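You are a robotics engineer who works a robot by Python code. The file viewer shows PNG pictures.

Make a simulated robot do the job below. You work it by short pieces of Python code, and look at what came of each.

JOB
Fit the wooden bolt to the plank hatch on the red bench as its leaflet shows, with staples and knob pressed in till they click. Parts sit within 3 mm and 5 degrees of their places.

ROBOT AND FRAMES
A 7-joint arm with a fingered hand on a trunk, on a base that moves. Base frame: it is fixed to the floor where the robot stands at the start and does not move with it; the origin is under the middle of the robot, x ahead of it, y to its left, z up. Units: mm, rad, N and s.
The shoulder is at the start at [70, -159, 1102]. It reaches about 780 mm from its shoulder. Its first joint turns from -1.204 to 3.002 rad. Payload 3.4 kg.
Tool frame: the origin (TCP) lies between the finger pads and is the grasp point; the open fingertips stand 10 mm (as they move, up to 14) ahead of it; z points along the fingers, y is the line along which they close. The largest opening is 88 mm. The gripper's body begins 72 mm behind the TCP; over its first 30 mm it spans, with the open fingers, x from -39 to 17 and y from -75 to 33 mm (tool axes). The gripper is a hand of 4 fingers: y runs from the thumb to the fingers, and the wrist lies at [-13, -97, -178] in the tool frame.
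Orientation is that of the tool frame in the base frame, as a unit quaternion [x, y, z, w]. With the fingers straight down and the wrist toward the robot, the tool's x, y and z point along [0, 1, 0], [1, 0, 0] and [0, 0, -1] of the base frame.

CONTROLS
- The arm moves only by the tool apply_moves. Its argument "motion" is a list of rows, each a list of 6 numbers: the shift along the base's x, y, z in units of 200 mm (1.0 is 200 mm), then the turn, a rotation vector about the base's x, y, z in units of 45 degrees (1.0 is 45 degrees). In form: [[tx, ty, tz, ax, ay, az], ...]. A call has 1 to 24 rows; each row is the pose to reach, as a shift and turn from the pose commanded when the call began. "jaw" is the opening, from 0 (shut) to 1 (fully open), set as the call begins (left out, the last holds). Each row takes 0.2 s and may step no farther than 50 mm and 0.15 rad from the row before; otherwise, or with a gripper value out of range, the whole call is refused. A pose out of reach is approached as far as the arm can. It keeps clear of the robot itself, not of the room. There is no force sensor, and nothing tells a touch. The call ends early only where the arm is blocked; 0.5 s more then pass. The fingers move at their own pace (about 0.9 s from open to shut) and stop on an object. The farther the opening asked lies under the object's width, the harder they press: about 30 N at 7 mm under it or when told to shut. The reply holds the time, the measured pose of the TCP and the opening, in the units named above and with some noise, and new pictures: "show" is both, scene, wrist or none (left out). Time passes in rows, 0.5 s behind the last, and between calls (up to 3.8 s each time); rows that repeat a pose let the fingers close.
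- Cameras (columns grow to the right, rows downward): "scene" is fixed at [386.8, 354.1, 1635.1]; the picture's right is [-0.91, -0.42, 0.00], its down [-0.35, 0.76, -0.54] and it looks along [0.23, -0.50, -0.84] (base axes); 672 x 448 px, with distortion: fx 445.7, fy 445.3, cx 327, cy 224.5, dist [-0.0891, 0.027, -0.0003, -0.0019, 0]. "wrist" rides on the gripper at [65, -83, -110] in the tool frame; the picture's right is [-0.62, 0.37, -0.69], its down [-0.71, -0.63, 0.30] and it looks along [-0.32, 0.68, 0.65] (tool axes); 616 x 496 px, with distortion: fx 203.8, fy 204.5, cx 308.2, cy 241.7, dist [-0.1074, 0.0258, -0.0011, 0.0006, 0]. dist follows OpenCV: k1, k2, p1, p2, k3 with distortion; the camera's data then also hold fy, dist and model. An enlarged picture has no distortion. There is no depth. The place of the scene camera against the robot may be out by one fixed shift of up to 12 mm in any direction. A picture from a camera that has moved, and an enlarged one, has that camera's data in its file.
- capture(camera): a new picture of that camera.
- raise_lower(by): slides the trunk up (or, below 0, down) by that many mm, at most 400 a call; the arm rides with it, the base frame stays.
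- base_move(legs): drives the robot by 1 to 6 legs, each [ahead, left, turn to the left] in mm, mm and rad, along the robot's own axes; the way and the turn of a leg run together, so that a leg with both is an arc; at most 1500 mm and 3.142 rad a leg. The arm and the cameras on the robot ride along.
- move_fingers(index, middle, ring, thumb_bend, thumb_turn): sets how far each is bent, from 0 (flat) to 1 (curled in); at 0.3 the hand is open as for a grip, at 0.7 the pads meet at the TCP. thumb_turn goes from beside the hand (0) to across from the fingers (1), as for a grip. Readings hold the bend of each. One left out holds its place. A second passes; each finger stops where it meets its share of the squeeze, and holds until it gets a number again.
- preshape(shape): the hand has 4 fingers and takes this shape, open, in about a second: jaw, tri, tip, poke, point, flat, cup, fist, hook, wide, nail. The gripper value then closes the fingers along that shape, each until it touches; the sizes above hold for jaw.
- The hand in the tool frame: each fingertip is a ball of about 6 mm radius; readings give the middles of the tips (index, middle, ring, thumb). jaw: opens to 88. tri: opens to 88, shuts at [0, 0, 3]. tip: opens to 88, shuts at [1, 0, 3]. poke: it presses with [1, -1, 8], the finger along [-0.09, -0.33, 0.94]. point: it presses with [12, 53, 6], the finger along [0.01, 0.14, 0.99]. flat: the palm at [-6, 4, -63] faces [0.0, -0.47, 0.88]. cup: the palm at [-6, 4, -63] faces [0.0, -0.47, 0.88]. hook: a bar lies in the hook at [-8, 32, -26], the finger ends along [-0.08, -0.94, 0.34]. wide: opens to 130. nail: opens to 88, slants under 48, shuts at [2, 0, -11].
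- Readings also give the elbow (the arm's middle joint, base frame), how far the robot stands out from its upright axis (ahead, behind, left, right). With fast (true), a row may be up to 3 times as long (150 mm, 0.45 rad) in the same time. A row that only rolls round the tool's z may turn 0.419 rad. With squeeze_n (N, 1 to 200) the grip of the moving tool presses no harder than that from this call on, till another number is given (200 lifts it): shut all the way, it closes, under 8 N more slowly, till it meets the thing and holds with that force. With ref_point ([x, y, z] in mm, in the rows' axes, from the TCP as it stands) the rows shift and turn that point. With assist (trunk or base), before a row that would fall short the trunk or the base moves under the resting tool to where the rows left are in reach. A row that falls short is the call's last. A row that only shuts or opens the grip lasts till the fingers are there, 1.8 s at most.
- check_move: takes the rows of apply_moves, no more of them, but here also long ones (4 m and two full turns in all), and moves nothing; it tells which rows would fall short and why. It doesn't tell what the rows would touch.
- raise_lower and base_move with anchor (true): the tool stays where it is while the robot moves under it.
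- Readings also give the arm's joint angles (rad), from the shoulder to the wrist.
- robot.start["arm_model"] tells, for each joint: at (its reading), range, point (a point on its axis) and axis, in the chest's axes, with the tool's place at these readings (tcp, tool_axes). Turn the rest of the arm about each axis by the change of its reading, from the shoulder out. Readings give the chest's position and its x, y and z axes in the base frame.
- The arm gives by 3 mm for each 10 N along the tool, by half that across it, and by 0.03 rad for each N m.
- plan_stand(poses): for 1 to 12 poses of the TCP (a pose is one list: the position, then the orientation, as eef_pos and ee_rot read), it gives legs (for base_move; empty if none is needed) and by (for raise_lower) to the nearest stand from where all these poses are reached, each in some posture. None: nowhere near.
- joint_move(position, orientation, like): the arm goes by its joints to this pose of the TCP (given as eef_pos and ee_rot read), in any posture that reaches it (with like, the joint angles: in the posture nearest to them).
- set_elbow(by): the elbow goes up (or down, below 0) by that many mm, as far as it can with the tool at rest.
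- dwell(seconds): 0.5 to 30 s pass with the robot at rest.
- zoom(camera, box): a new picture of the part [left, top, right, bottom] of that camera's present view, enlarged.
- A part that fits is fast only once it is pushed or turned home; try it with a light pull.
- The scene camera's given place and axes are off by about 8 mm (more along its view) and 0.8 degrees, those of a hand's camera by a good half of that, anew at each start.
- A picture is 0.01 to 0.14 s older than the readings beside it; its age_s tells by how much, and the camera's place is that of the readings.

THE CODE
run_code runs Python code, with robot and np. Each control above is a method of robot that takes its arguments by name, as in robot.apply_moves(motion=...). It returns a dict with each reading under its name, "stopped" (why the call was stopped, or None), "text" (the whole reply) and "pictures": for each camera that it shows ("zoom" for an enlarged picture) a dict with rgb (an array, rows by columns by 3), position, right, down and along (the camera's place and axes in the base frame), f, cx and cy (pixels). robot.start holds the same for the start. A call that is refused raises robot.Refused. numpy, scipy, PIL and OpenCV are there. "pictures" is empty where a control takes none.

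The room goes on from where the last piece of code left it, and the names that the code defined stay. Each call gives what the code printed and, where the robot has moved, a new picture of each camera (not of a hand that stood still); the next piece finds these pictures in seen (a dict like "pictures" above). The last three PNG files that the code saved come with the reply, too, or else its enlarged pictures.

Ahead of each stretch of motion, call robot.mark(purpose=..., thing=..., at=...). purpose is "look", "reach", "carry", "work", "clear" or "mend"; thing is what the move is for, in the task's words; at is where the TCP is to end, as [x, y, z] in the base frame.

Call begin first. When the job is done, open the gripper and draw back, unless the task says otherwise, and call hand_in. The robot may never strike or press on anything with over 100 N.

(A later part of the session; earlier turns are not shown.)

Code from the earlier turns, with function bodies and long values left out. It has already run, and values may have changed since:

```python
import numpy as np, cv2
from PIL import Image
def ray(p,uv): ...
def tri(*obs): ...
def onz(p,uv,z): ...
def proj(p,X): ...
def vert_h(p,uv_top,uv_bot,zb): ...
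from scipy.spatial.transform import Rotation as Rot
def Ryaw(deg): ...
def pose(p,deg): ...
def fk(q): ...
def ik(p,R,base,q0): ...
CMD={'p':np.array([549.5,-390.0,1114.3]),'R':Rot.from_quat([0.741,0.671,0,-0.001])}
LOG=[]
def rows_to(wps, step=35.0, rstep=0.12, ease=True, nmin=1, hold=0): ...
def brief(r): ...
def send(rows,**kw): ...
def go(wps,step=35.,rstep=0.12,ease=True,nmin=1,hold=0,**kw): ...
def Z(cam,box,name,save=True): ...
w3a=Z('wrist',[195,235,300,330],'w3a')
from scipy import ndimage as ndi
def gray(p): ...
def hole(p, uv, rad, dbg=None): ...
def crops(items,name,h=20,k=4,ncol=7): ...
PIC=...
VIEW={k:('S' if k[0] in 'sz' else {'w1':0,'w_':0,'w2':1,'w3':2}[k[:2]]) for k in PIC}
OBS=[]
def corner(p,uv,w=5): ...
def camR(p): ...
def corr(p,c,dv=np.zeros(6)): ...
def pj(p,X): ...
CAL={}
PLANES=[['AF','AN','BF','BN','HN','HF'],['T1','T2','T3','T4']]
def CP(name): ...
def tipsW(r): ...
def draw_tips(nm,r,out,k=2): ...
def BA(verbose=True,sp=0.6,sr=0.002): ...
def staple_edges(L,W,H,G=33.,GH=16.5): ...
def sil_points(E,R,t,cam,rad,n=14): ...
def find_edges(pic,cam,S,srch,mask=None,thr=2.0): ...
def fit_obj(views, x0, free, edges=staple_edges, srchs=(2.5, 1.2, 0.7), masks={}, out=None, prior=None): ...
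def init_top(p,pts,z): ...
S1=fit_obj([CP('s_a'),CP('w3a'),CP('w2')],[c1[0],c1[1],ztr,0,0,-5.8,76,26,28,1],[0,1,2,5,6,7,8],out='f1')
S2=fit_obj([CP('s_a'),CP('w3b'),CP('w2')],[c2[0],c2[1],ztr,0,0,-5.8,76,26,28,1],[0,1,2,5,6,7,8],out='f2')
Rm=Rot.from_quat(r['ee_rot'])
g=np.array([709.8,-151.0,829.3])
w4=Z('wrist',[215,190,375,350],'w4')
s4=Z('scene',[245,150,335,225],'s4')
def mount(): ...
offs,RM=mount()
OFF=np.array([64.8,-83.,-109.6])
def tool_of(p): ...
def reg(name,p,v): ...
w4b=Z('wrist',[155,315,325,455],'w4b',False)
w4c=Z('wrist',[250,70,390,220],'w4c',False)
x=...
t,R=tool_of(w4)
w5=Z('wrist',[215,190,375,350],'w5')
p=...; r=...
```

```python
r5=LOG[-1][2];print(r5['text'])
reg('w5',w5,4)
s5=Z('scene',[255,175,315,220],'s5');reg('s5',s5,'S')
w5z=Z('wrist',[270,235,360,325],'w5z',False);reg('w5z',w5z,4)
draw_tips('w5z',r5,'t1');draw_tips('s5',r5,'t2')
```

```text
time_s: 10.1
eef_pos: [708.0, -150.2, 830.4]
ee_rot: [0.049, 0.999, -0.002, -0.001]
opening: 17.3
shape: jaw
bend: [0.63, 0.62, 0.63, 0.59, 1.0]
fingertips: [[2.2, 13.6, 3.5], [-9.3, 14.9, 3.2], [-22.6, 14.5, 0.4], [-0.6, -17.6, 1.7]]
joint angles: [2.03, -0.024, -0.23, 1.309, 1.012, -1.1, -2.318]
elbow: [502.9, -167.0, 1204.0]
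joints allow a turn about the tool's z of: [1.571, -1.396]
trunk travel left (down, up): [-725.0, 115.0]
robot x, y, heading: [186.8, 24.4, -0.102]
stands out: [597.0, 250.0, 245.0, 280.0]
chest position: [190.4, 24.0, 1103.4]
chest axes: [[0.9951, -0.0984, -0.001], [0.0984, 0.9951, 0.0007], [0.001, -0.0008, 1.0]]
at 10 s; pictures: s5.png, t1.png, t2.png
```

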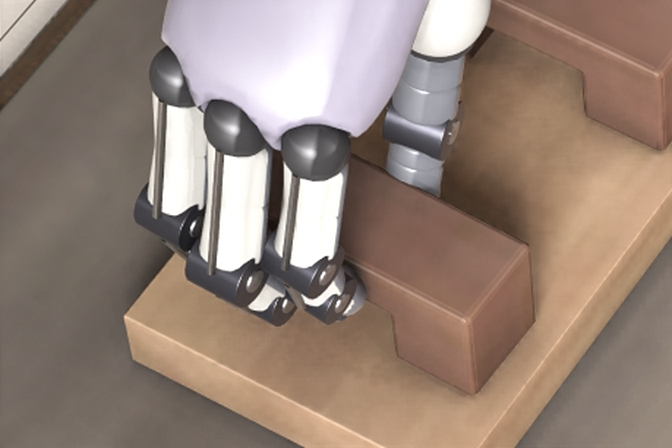

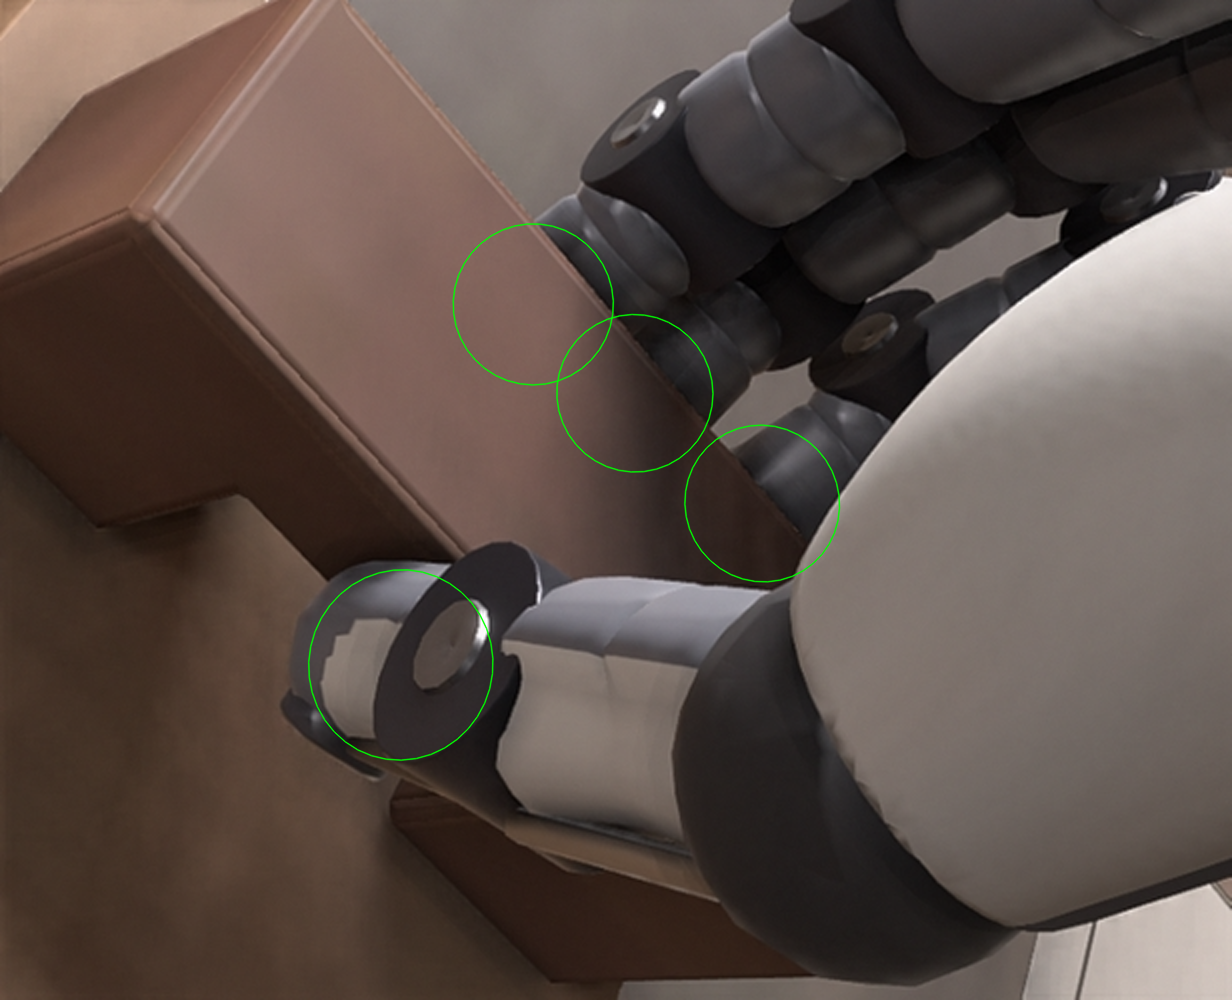

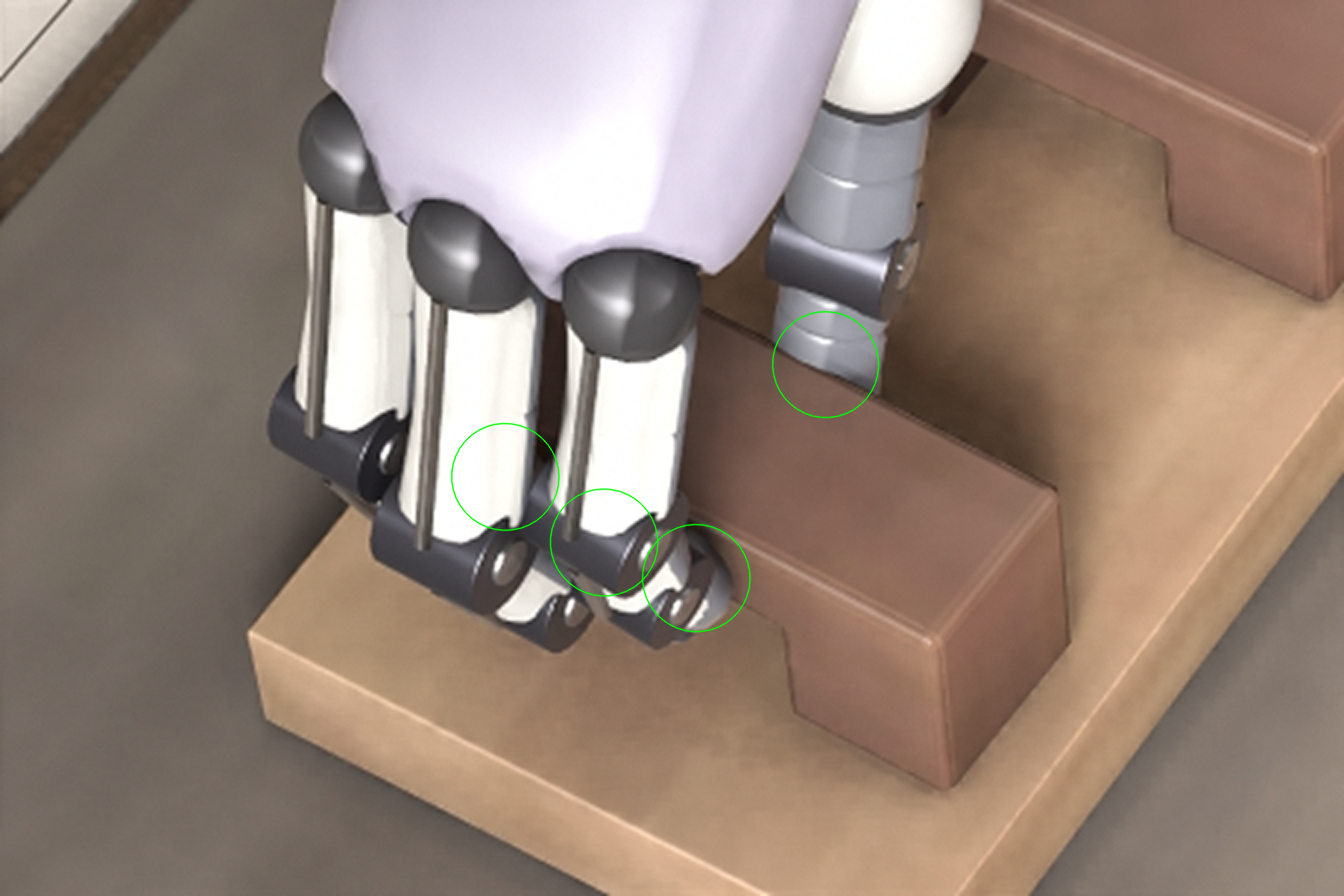

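```python
p=CMD['p'].copy()
robot.mark(purpose='carry',thing='first staple',at=list(p+[0,0,45]))
r=send([[0,0,z/200,0,0,0] for z in (5,12,21,33,45)],show='both');r6=r
w6=Z('wrist',[235,210,365,340],'w6');s6=Z('scene',[250,160,325,220],'s6')
```

```text
t 11.7 stopped None pos [711.2, -150.8, 875.6] cmd [ 709.8 -151.   874.3] rot err deg [ 0.01  0.11 -0.06] open 15.6
 q [2.14, -0.033, -0.239, 1.346, 0.974, -1.15, -2.255] elbow [493.7, -162.0, 1229.8] chest [190.4, 23.9, 1103.4] tips [[5.1, 15.2, 4.1], [-8.9, 14.2, 2.4], [-22.6, 14.5, 0.4], [0.5, -18.3, 2.1]]
at 12 s; pictures: scene, wrist, w6.png, s6.png
```

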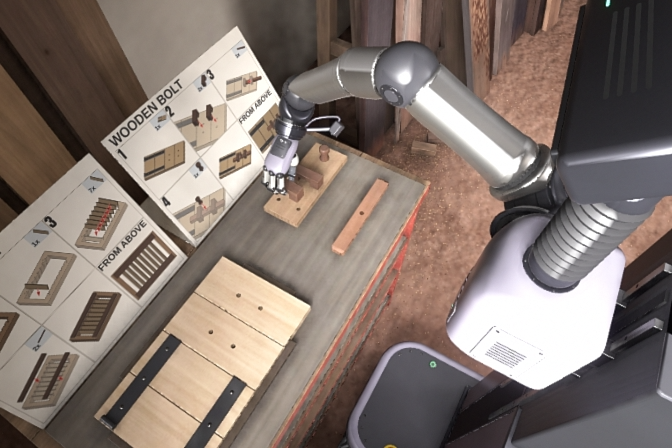

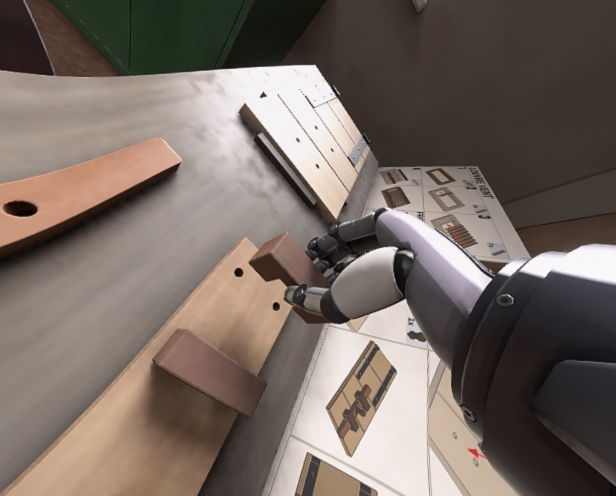

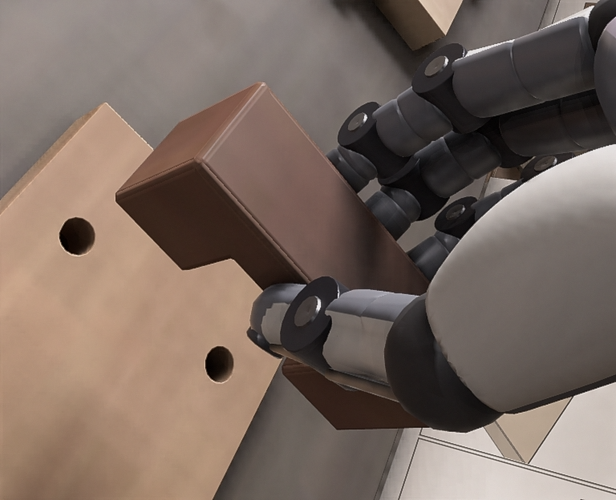

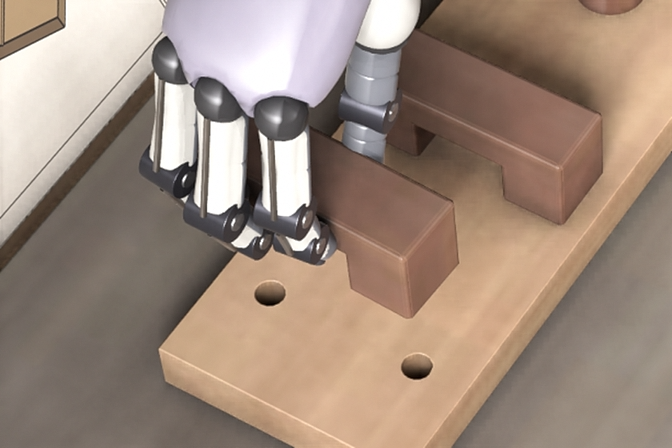

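```python
reg('w6',w6,5);reg('s6',s6,'S')
w6c=Z('wrist',[230,85,380,235],'w6c',False);reg('w6c',w6c,5)
w6d=Z('wrist',[0,130,190,260],'w6d',False);reg('w6d',w6d,5)
def addhole(pn,n,X=None,uv=None,dia=9.5):
    p=CP(pn)
    if X is None: X=CAL['X'].get(n)
    if uv is None: uv=pj(p,X)[0]
    th=np.linspace(0,6.28,30);Xc=onz(p,uv,X[2]);rad=np.abs(pj(p,Xc+np.c_[np.cos(th),np.sin(th),0*th]*dia/2)-uv).max()*1.5+4
    c,e=hole(PIC[pn],uv,rad)
    # perspective-correct centre: map the outline on to the plane and take its middle
    pts=cv2.ellipse2Poly((int(e[0][0]*100),int(e[0][1]*100)),(int(e[1][0]*50),int(e[1][1]*50)),int(round(e[2])),0,360,10)/100.
    W=np.array([onz(p,q,X[2]) for q in pts],np.float32);ee=cv2.fitEllipse(W[:,:2].copy());c2=pj(p,[ee[0][0],ee[0][1],X[2]])[0]
    OBS.append((pn,n,c2));return np.array(ee[0]),np.round(ee[1],1)
for pn,n,uv in [('w6','P1N',(77,236)),('w6','P1F',(219,364)),('s6','P1N',(417,366)),('s6','P1F',(269,293))]: print(pn,n,addhole(pn,n,X=[0,0,803.9],uv=np.array(uv,float)))
for n in ['AF','AN','BF','BN']: print(n,addhole('w6c',n))
print(addhole('w6d','bh'))
OBS+= [('w6','T3',np.array([106,102.])),('w4','T3',np.array([243.5,101.5]))]
PLANES[1]+=['P1N','P1F']
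crops([(f'{a} {b}',PIC[a],c) for a,b,c in OBS[-11:]],'cr',h=25,k=3)
BA(sp=0.25,sr=0.001)
def find_edges(pic,cam,S,srch,mask=None,thr=1.5):
    im=ndi.gaussian_filter(pic['rgb'].astype(np.float32),(0.9,0.9,0));M=[];Hh,Ww=im.shape[:2]
    for k,(P,N,vis) in enumerate(S):
        if not vis: continue
        U=pj(cam,P);tg=U[-1]-U[0]
        if np.linalg.norm(tg)<12: continue
        tg/=np.linalg.norm(tg);nn=np.array([-tg[1],tg[0]]);nn*=np.sign((pj(cam,P[0]+N[0])[0]-U[0])@nn)
        sc_=abs((pj(cam,P[0]+N[0])[0]-U[0])@nn)
        ts=np.arange(-srch*sc_-1,srch*sc_+1,0.25)
        for j,u in enumerate(U):
            if not(6<u[0]<Ww-6 and 6<u[1]<Hh-6): continue
            if mask is not None and mask(k,j,u): continue
            pr=0
            for a in (-2,0,2):
                q=u+a*tg+ts[:,None]*nn
                pr=pr+np.array([ndi.map_coordinates(im[...,c],[q[:,1],q[:,0]],order=1,mode='nearest') for c in range(3)])/3
            g=np.linalg.norm(np.gradient(pr,0.25,axis=1),axis=0)
            pk=[i for i in range(1,len(g)-1) if g[i]>=g[i-1] and g[i]>g[i+1] and g[i]>max(thr,0.45*g.max())]
            if pk:
                i=pk[-1];i0,i1=max(0,i-4),min(len(ts),i+5);w=np.maximum(g[i0:i1]-0.7*g[i],0);M.append((k,j,u+(ts[i0:i1]@w/w.sum())*nn,nn,sc_))
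    return M
S1=fit_obj([CP('s_a'),CP('w3a'),CP('w2')],S1,[0,1,2,5,6,7,8])
S2=fit_obj([CP('s_a'),CP('w3b'),CP('w4b')],S2,[0,1,2,5,6,7,8],out='f2')
print((CAL['X']['P1N']+CAL['X']['P1F'])/2,np.linalg.norm(CAL['X']['P1N']-CAL['X']['P1F']))
```

```text
w6 P1N (array([ 683.81, -147.81]), array([9.5, 9.6]))
w6 P1F (array([ 737.71, -153.28]), array([9.5, 9.7]))
s6 P1N (array([ 684.85, -149.09]), array([9.3, 9.6]))
s6 P1F (array([ 738.57, -154.52]), array([9.2, 9.6]))
AF (array([696.64,  92.6 ]), array([8.8, 8.8]))
AN (array([642.91,  97.96]), array([8.8, 9.1]))
BF (array([705.47, 182.02]), array([8.5, 8.6]))
BN (array([651.82, 187.46]), array([8.3, 9.2]))
(array([ 549.34, -199.59]), array([10. , 11.1]))
cost 22.49260400952084 cs [11.41 -5.54  2.52] [-0.32 -0.43 -0.3 ] cw [-3.16 -0.13 -6.64] [-0.29 -0.01 -0.3 ] sd [0.54 0.63 0.72] [0.15 0.09 0.11]
0 [-0.18 -0.36  0.36] [-0.06 -0.01  0.02]
1 [-0.06  0.03 -0.01] [0.01 0.03 0.01]
2 [ 0.    0.56 -0.01] [0.05 0.01 0.03]
3 [-0.11 -0.05 -0.08] [-0.01  0.02  0.01]
5 [ 0.21 -0.36  0.04] [-0.01 -0.04 -0.05]
AF [697.18  91.8  806.12] [0.75 0.66 0.78]
AN [643.43  97.11 806.11] [0.76 0.6  0.78]
BF [706.04 181.38 806.1 ] [0.96 0.72 0.8 ]
BN [652.29 186.71 806.09] [0.96 0.67 0.79]
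HF [774.43  29.   806.11] [0.69 0.87 0.79]
HN [555.55  50.68 806.11] [0.71 0.65 0.79]
P1F [ 738.33 -154.05  804.09] [0.54 0.63 0.76]
P1N [ 684.51 -148.65  804.09] [0.49 0.55 0.76]
T1 [ 647.07 -341.18  804.08] [0.76 0.53 0.76]
T2 [ 736.6  -350.16  804.1 ] [0.79 0.67 0.77]
T3 [ 670.36 -112.42  804.1 ] [0.44 0.53 0.76]
T4 [ 759.65 -121.32  804.07] [0.48 0.68 0.76]
bh [ 550.31 -200.67  802.75] [0.51 0.43 0.94]
[(('w1', 'T1'), array([ 2.5, -1.3]))]
fit [ 711.74 -151.62  804.02    0.      0.     -5.54   76.18   25.38   29.83    1.  ] n [98, 98, 98] med res 0.093 sd [0.06 0.04 0.15 0.09 0.11 0.11 0.25]
fit [ 703.7  -231.17  803.67    0.      0.     -5.07   75.64   24.94   31.19    1.  ] n [96, 84, 84] med res 0.121 sd [0.07 0.06 0.18 0.11 0.15 0.09 0.27]
[ 711.42 -151.35  804.09] 54.092966757955146
at 12 s; pictures: cr.png, f2.png
```

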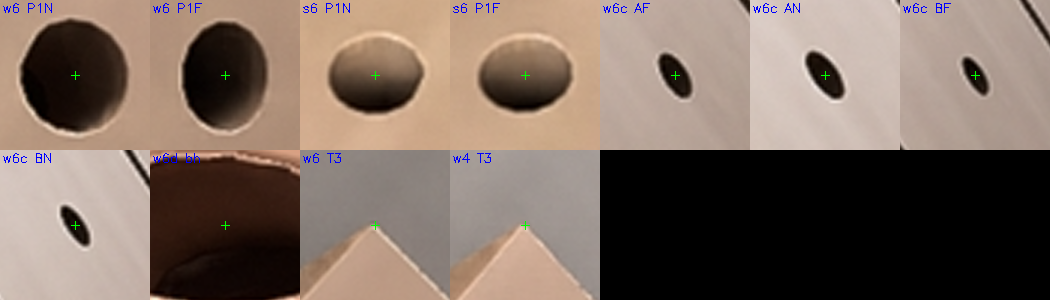

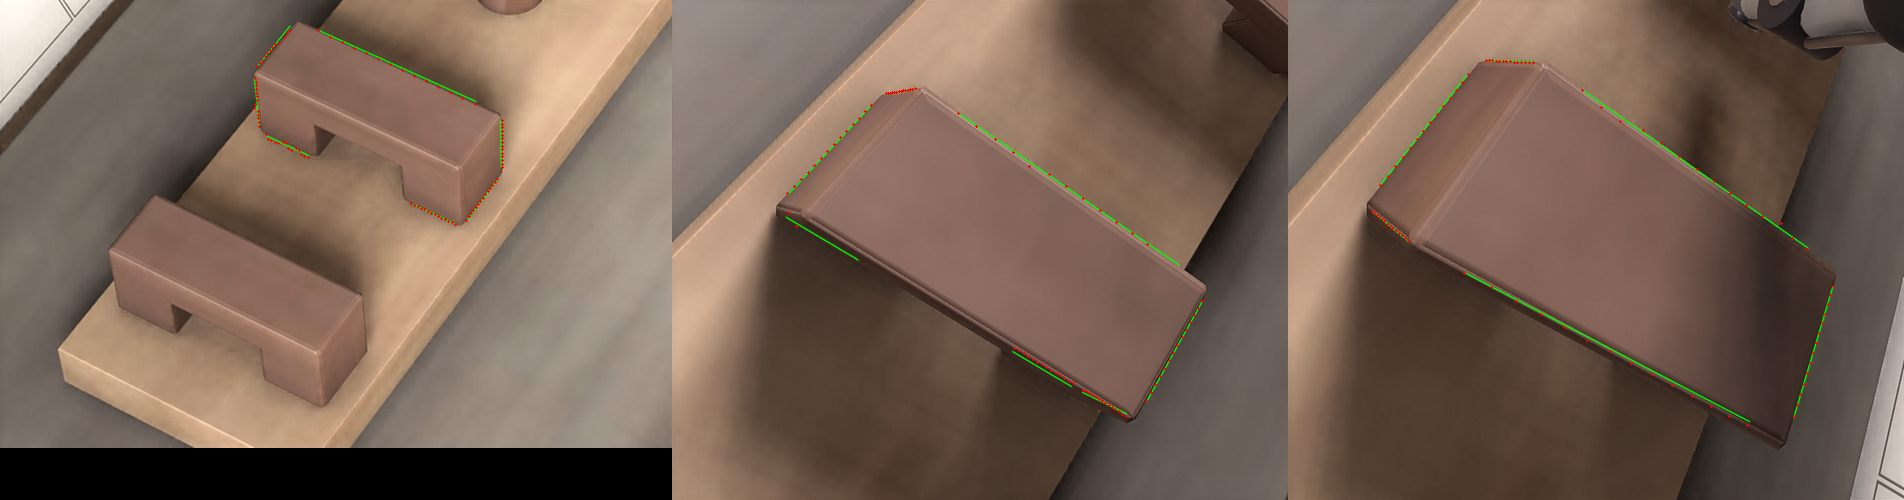

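```python
def enh(p,k=2,gam=0.55):
    im=(255*(p['rgb']/255.)**gam).astype(np.float32);im=cv2.resize(im,None,fx=k,fy=k,interpolation=cv2.INTER_CUBIC)
    lo,hi=np.percentile(im,[0.5,99.5]);return np.clip((im-lo)/(hi-lo)*255,0,255).astype(np.uint8)
Image.fromarray(enh(w4b)).save('t1.png');Image.fromarray(enh(w6)).save('t2.png');Image.fromarray(enh(w3a)).save('t3.png')
```

```text
at 12 s; pictures: t1.png, t2.png, t3.png
```

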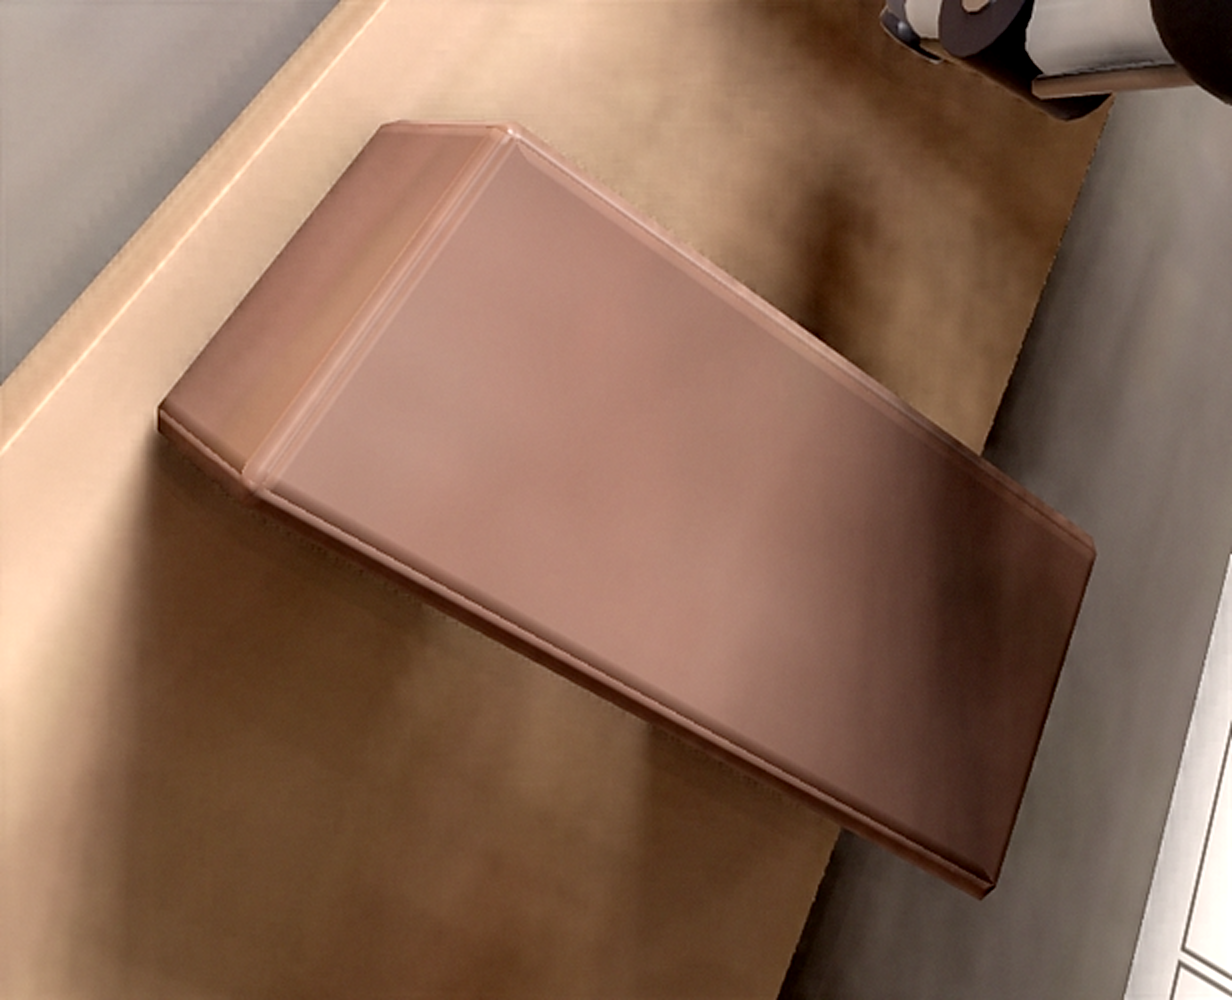

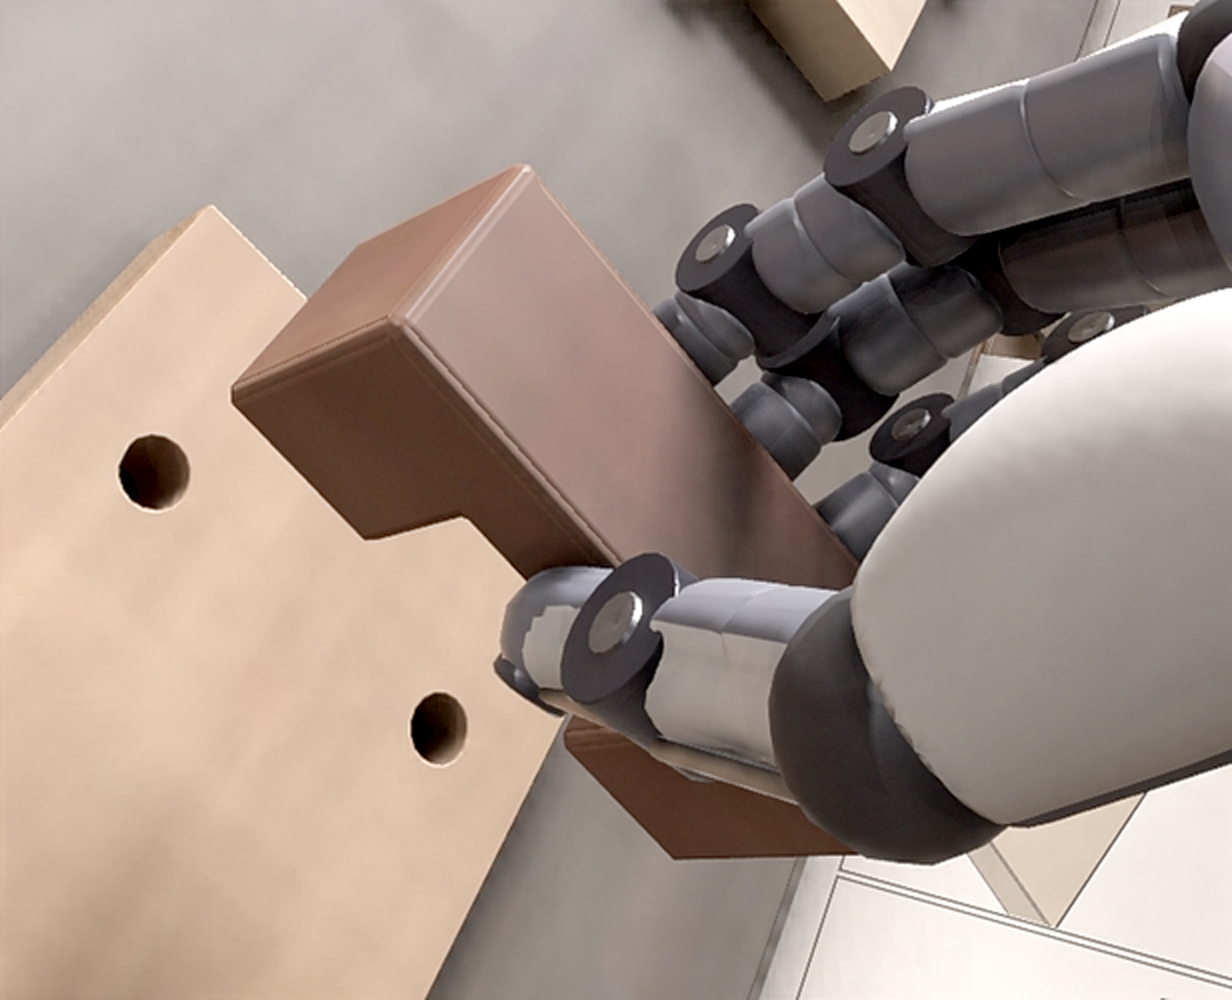

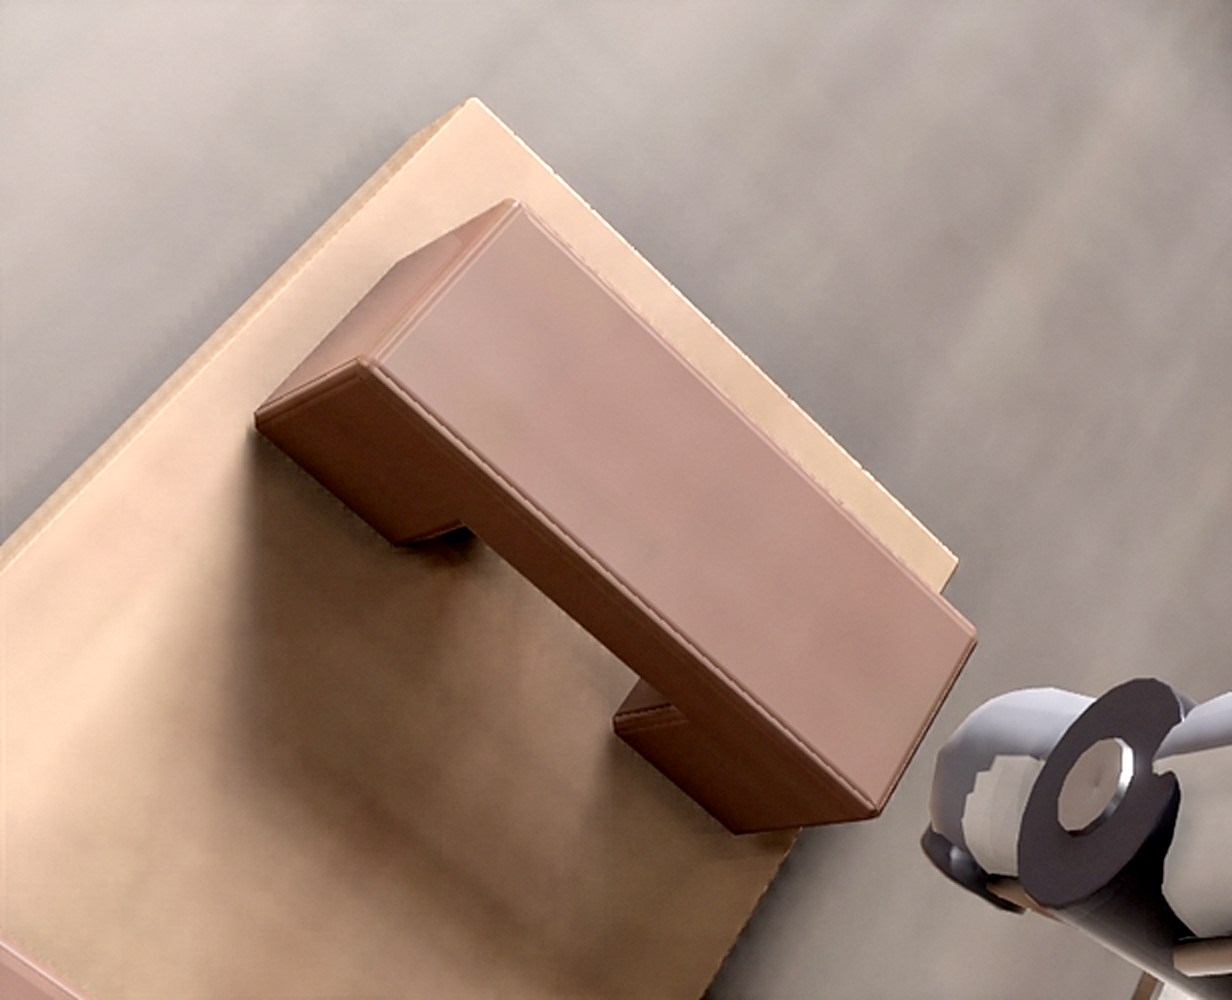

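```python
GAP=dict(G=32.,GH=16.)
def staple_edges(L,W,H):
    ex,ey,ez=np.eye(3);E=[];l,w,g,gh=L/2,W/2,GAP['G']/2,GAP['GH']
    for s in (1,-1):
        E.append(((-l,s*w,H),(l,s*w,H),s*ey,ez,1));E.append(((s*l,-w,H),(s*l,w,H),s*ex,ez,1));E.append(((s*l,-w,0),(s*l,w,0),s*ex,-ez,0))
        for t in (1,-1):
            E.append(((s*l,t*w,0),(s*l,t*w,H),s*ex,t*ey,1));E.append(((s*g,t*w,0),(s*l,t*w,0),t*ey,-ez,0))
    return E
def sil_points(E,R,t,cam,rad0,n=14):
    o=R.T@(cam['position']-t);out=[]
    for k,(a,b,n1,n2,rr) in enumerate(E):
        a=np.array(a,float);b=np.array(b,float);rad=rad0*rr
        e=(b-a)/np.linalg.norm(b-a);s=np.linspace(0.12,0.88,n)[:,None];P=a+(b-a)*s-rad*(n1+n2)
        N=np.cross(e,P-o);N/=np.linalg.norm(N,axis=1)[:,None];N*=np.sign(N@(n1+n2))[:,None]
        vis=((o-a)@n1>0)!=((o-a)@n2>0)
        out.append(((P+rad*N)@R.T+t,N@R.T,vis))
    return out
def feat(pic):
    L=np.log(ndi.gaussian_filter(pic['rgb'].astype(np.float32),(1.0,1.0,0))+12)
    return np.dstack([L.mean(2)*40,(L[...,0]-L[...,1])*200,(L[...,1]-L[...,2])*200])
def find_edges(pic,cam,S,srch,mask=None,thr=1.2):
    im=feat(pic);M=[];Hh,Ww=im.shape[:2]
    for k,(P,N,vis) in enumerate(S):
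        if not vis: continue
        U=pj(cam,P);tg=U[-1]-U[0]
        if np.linalg.norm(tg)<12: continue
        tg/=np.linalg.norm(tg);nn=np.array([-tg[1],tg[0]]);nn*=np.sign((pj(cam,P[0]+N[0])[0]-U[0])@nn)
        sc_=abs((pj(cam,P[0]+N[0])[0]-U[0])@nn)
        ts=np.arange(-srch*sc_-1,srch*sc_+1,0.25)
        for j,u in enumerate(U):
            if not(6<u[0]<Ww-6 and 6<u[1]<Hh-6): continue
            if mask is not None and mask(k,j,u): continue
            pr=0
            for a in (-3,-1,1,3):
                q=u+a*tg+ts[:,None]*nn
                pr=pr+np.array([ndi.map_coordinates(im[...,c],[q[:,1],q[:,0]],order=1,mode='nearest') for c in range(3)])/4
            g=np.linalg.norm(np.gradient(pr,0.25,axis=1),axis=0)
            pk=[i for i in range(1,len(g)-1) if g[i]>=g[i-1] and g[i]>g[i+1] and g[i]>max(thr,0.6*g.max())]
            if pk:
                i=pk[-1];i0,i1=max(0,i-4),min(len(ts),i+5);w=np.maximum(g[i0:i1]-0.7*g[i],0);M.append((k,j,u+(ts[i0:i1]@w/w.sum())*nn,nn,sc_))
    return M
S1=fit_obj([CP('s_a'),CP('w3a'),CP('w2')],[711.4,-151.4,804.1,0,0,-5.7,76,26,28.5,1.5],[0,1,2,5,6,7,8],srchs=(1.5,1,.7),out='f1')
S2=fit_obj([CP('s_a'),CP('w3b'),CP('w4b')],[703.4,-231,804.1,0,0,-5.7,76,26,28.5,1.5],[0,1,2,5,6,7,8],srchs=(1.5,1,.7),out='f2')
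```

```text
Traceback (most recent call last):
  File "code27", line 43, in <module>
    S1=fit_obj([CP('s_a'),CP('w3a'),CP('w2')],[711.4,-151.4,804.1,0,0,-5.7,76,26,28.5,1.5],[0,1,2,5,6,7,8],srchs=(1.5,1,.7),out='f1')
  File "code19", line 82, in fit_obj
    Ms=[find_edges(c,c,S(x,c),sr,masks.get(i)) for i,c in enumerate(views)]
                       ~^^^^^
  File "code19", line 80, in S
    def S(x,cam): return sil_points(edges(*x[6:9]),Rot.from_euler('xyz',x[3:6],degrees=True).as_matrix(),x[:3],cam,x[9])
                         ~~~~~~~~~~^^^^^^^^^^^^^^^^^^^^^^^^^^^^^^^^^^^^^^^^^^^^^^^^^^^^^^^^^^^^^^^^^^^^^^^^^^^^^^^^^^^^^
  File "code27", line 12, in sil_points
    for k,(a,b,n1,n2,rr) in enumerate(E):
          ^^^^^^^^^^^^^^
ValueError: not enough values to unpack (expected 5, got 4)
at 12 s; pictures: none, as the robot has not moved
```

```python
fit_obj.__defaults__=(staple_edges,)+fit_obj.__defaults__[1:]
S1=fit_obj([CP('s_a'),CP('w3a'),CP('w2')],[711.4,-151.4,804.1,0,0,-5.7,76,26,28.5,1.5],[0,1,2,5,6,7,8],srchs=(1.5,1,.7),out='f1')
S2=fit_obj([CP('s_a'),CP('w3b'),CP('w4b')],[703.4,-231,804.1,0,0,-5.7,76,26,28.5,1.5],[0,1,2,5,6,7,8],srchs=(1.5,1,.7),out='f2')
```

```text
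fit [ 711.7  -151.55  805.36    0.      0.     -5.57   76.17   25.62   28.72    1.5 ] n [98, 98, 98] med res 0.098 sd [0.05 0.05 0.15 0.1  0.09 0.11 0.22]
fit [ 703.8  -231.32  805.2     0.      0.     -5.57   75.97   25.52   29.16    1.5 ] n [98, 83, 84] med res 0.103 sd [0.07 0.06 0.14 0.1  0.13 0.1  0.28]
at 12 s; pictures: f1.png, f2.png
```

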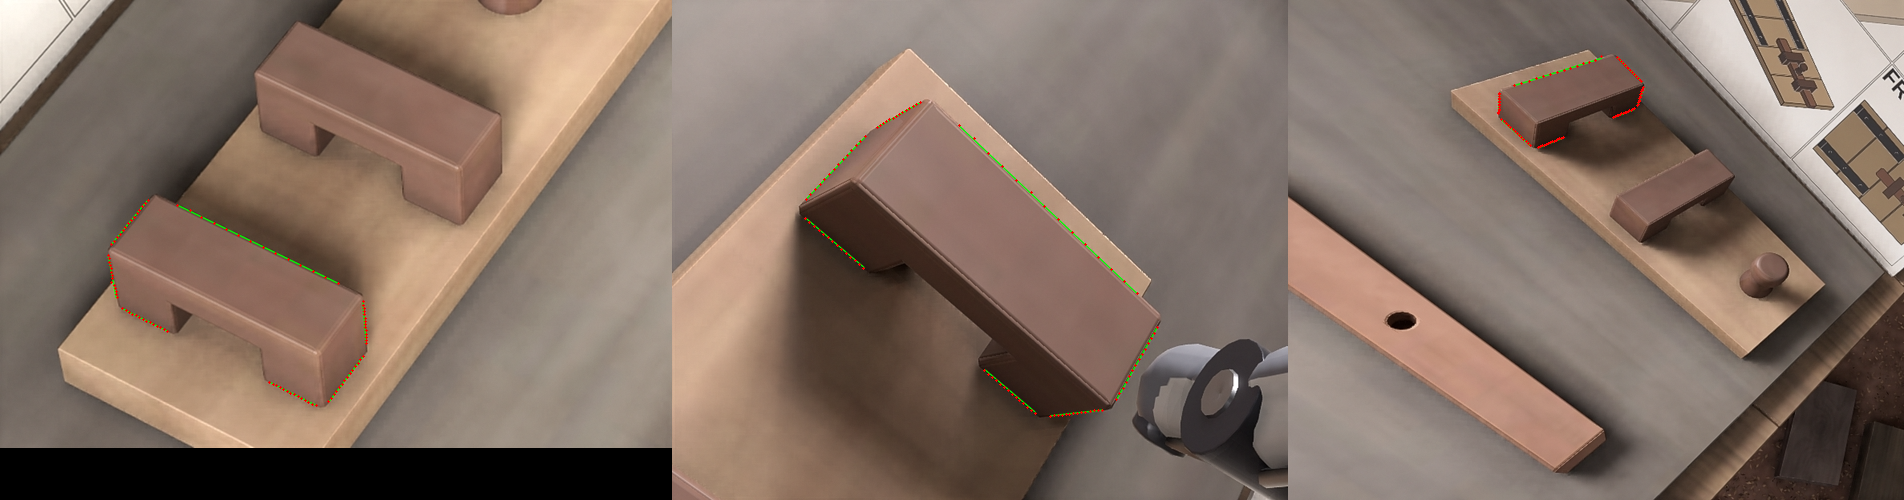

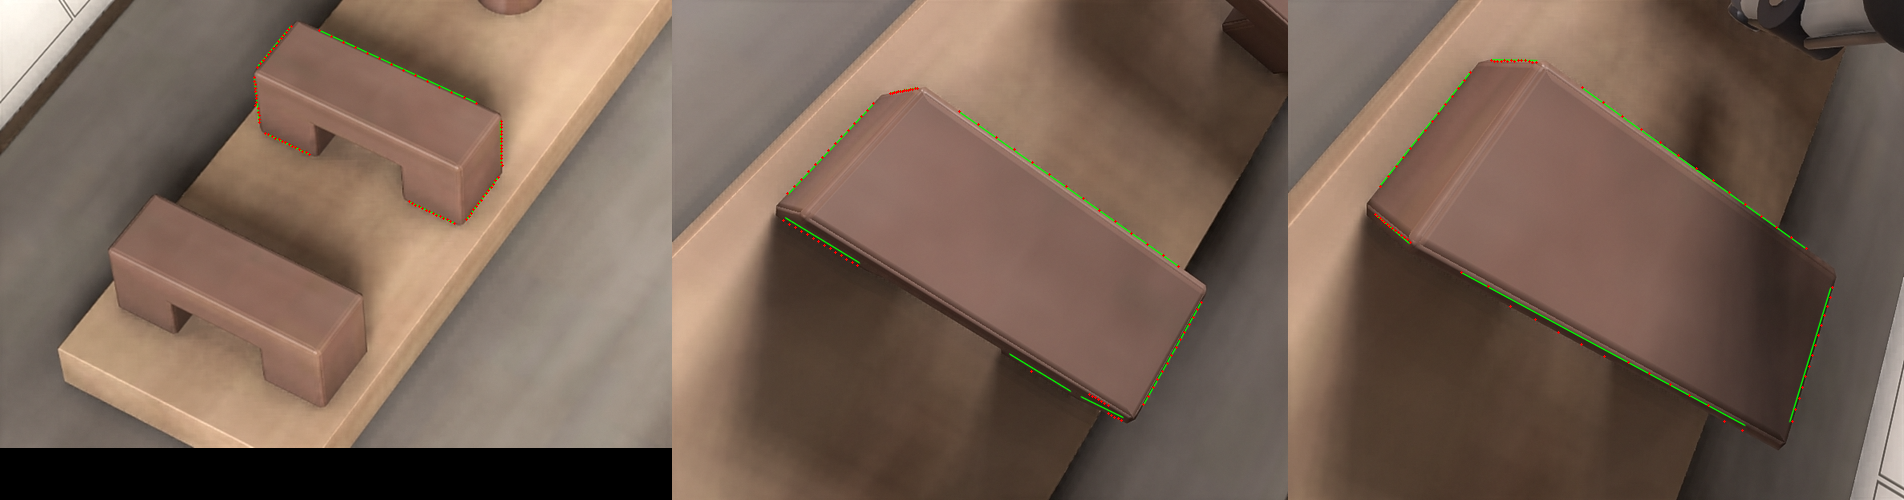

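```python
def handmask(p):
    im=ndi.gaussian_filter(p['rgb'].astype(np.float32),(1.5,1.5,0));return (im[...,0]+5)/(im[...,2]+5)<1.17
def mk(p,cam,x,inset=1.6):
    # drop samples whose inner side is not wood-coloured (hidden by the hand)
    hm=handmask(p);S=sil_points(staple_edges(*x[6:9]),Rot.from_euler('xyz',x[3:6],degrees=True).as_matrix(),np.array(x[:3]),cam,x[9])
    def m(k,j,u):
        q=pj(cam,S[k][0][j]-inset*S[k][1][j])[0].round().astype(int)
        return not(0<=q[0]<hm.shape[1] and 0<=q[1]<hm.shape[0]) or hm[q[1],q[0]]
    return m
def fit_held(names,x0,out='f1',free=range(6),srchs=(3,1.5,.8)):
    V=[CP(n) for n in names];x=np.array(x0,float)
    for i,s in enumerate(srchs):
        x=fit_obj(V,x,free,srchs=(s,),masks={i:mk(v,v,x,max(1.6,s)) for i,v in enumerate(V)},out=out if i==len(srchs)-1 else None)
    return x
def Rx(x): return Rot.from_euler('xyz',x[3:6],degrees=True)
def in_tool(x,p):
    t,R=tool_of(p);return R.inv().apply(x[:3]-t),R.inv()*Rx(x)
DM=[76,25.8,28.8,1.5]
t6,R6=tool_of(w6)
x6=fit_held(['w6','s6'],np.r_[t6+R6.apply([-3.7,0,24.6]),0,0,-5.7,DM])
x6w=fit_held(['w6'],x6,out='f2',srchs=(1,.8))
for x in (x6,x6w): a,b=in_tool(x,w6);print(a,(Ryaw(90)*b).as_euler('xyz',degrees=True))
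a,b=in_tool(S1,w4);print(a,(Ryaw(90)*b).as_euler('xyz',degrees=True))
```

```text
fit [ 711.83 -152.24  851.83   -0.05    0.46   -8.3    76.     25.8    28.8     1.5 ] n [82, 51] med res 0.056 sd [0.07 0.11 0.12 0.47 0.25 0.13]
fit [ 711.82 -152.18  851.81    0.08    0.56   -8.27   76.     25.8    28.8     1.5 ] n [82, 52] med res 0.037 sd [0.06 0.11 0.11 0.44 0.23 0.13]
fit [ 711.82 -152.18  851.81    0.07    0.56   -8.27   76.     25.8    28.8     1.5 ] n [82, 52] med res 0.035 sd [0.06 0.11 0.11 0.44 0.23 0.13]
fit [ 711.7  -152.32  851.98   -0.16    0.75   -8.14   76.     25.8    28.8     1.5 ] n [82] med res 0.012 sd [0.16 0.19 0.3  0.58 0.41 0.26]
fit [ 711.7  -152.32  851.97   -0.18    0.76   -8.14   76.     25.8    28.8     1.5 ] n [82] med res 0.013 sd [0.16 0.19 0.29 0.58 0.41 0.26]
[-2.63 -1.31 23.71] [ 0.3   0.44 -2.29]
[-2.53 -1.46 23.55] [ 0.06  0.63 -2.15]
[-3.85 -0.02 24.57] [ 0.15 -0.12  0.42]
at 12 s; pictures: f1.png, f2.png
```

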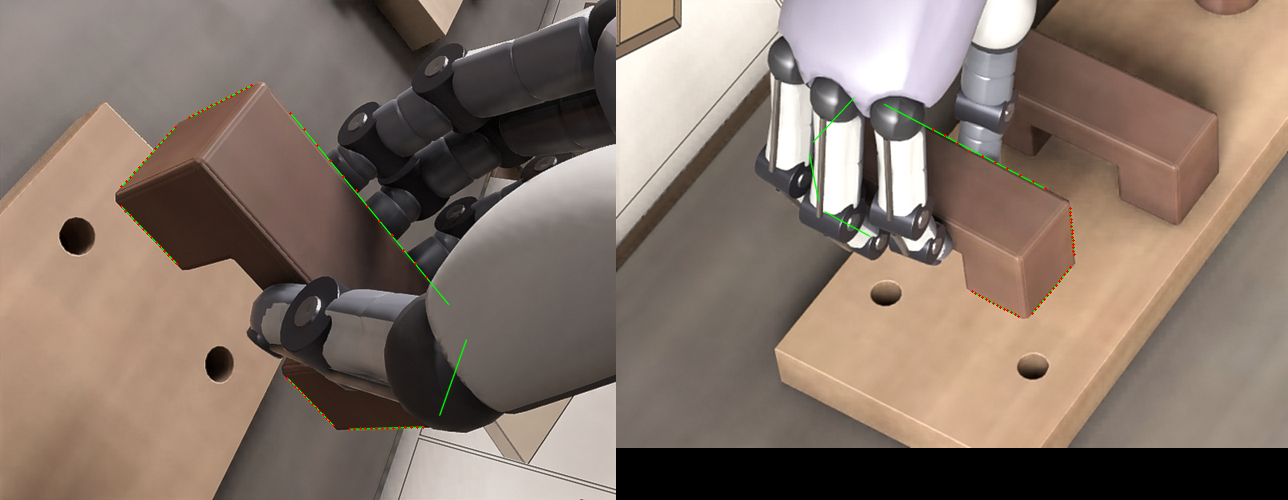

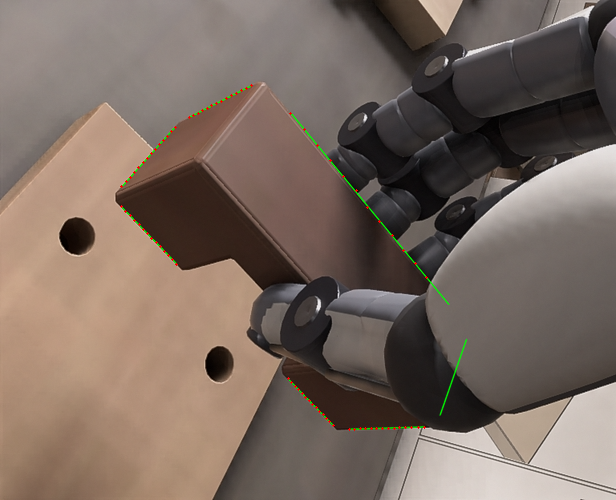

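```python
def target_for(xheld,p,pos,yaw):
    # tool pose that puts the held thing's origin at pos, level, with this yaw
    a,b=in_tool(xheld,p);R=Rot.from_euler('z',yaw,degrees=True)*b.inv();return np.array(pos)-R.apply(a),R
def site(n):
    X=CAL['X'];d=X[n+'F']-X[n+'N'];return (X[n+'F']+X[n+'N'])/2,np.degrees(np.arctan2(d[1],d[0]))
cB,yB=site('B');print(cB,yB)
tp,tR=target_for(x6,w6,cB+[0,0,24],yB);print(tp,tR.as_quat())
mid=CMD['p']+(tp-CMD['p'])*0.8;mid[2]=876
wps=[(mid,tR),(tp,tR)]
print(robot.check_move(motion=rows_to(wps))['text'])
robot.mark(purpose='carry',thing='first staple',at=list(tp))
r=go(wps,step=35,show='both');r7=r
w7=Z('wrist',[225,190,375,340],'w7');s7=Z('scene',[180,270,280,360],'s7')
reg('w7',w7,6);reg('s7',s7,'S');print(tool_of(w7)[0])
```

```text
[679.16 184.05 806.1 ] -5.654847487161789
[676.44 185.65 853.78] [-0.03 -1.    0.   -0.  ]
every row is in reach
fingertips at the last pose, as now bent (base frame): [[672.0, 202.0, 852.0], [685.0, 200.0, 852.0], [699.0, 199.0, 855.0], [674.0, 169.0, 853.0]]
t 14.9 stopped None pos [674.4, 186.4, 856.6] cmd [676.44 185.65 853.78] rot err deg [ 0.22 -0.04 -0.18] open 14.5
 q [2.07, -0.33, 0.532, 1.248, 0.483, -0.564, -1.499] elbow [493.0, -60.4, 1205.1] chest [190.3, 25.1, 1101.1] tips [[6.8, 14.2, 4.8], [-8.9, 14.2, 2.4], [-22.9, 12.6, -0.5], [0.5, -18.3, 2.1]]
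[674.99 185.37 856.57]
at 15 s; pictures: scene, wrist, w7.png, s7.png
```

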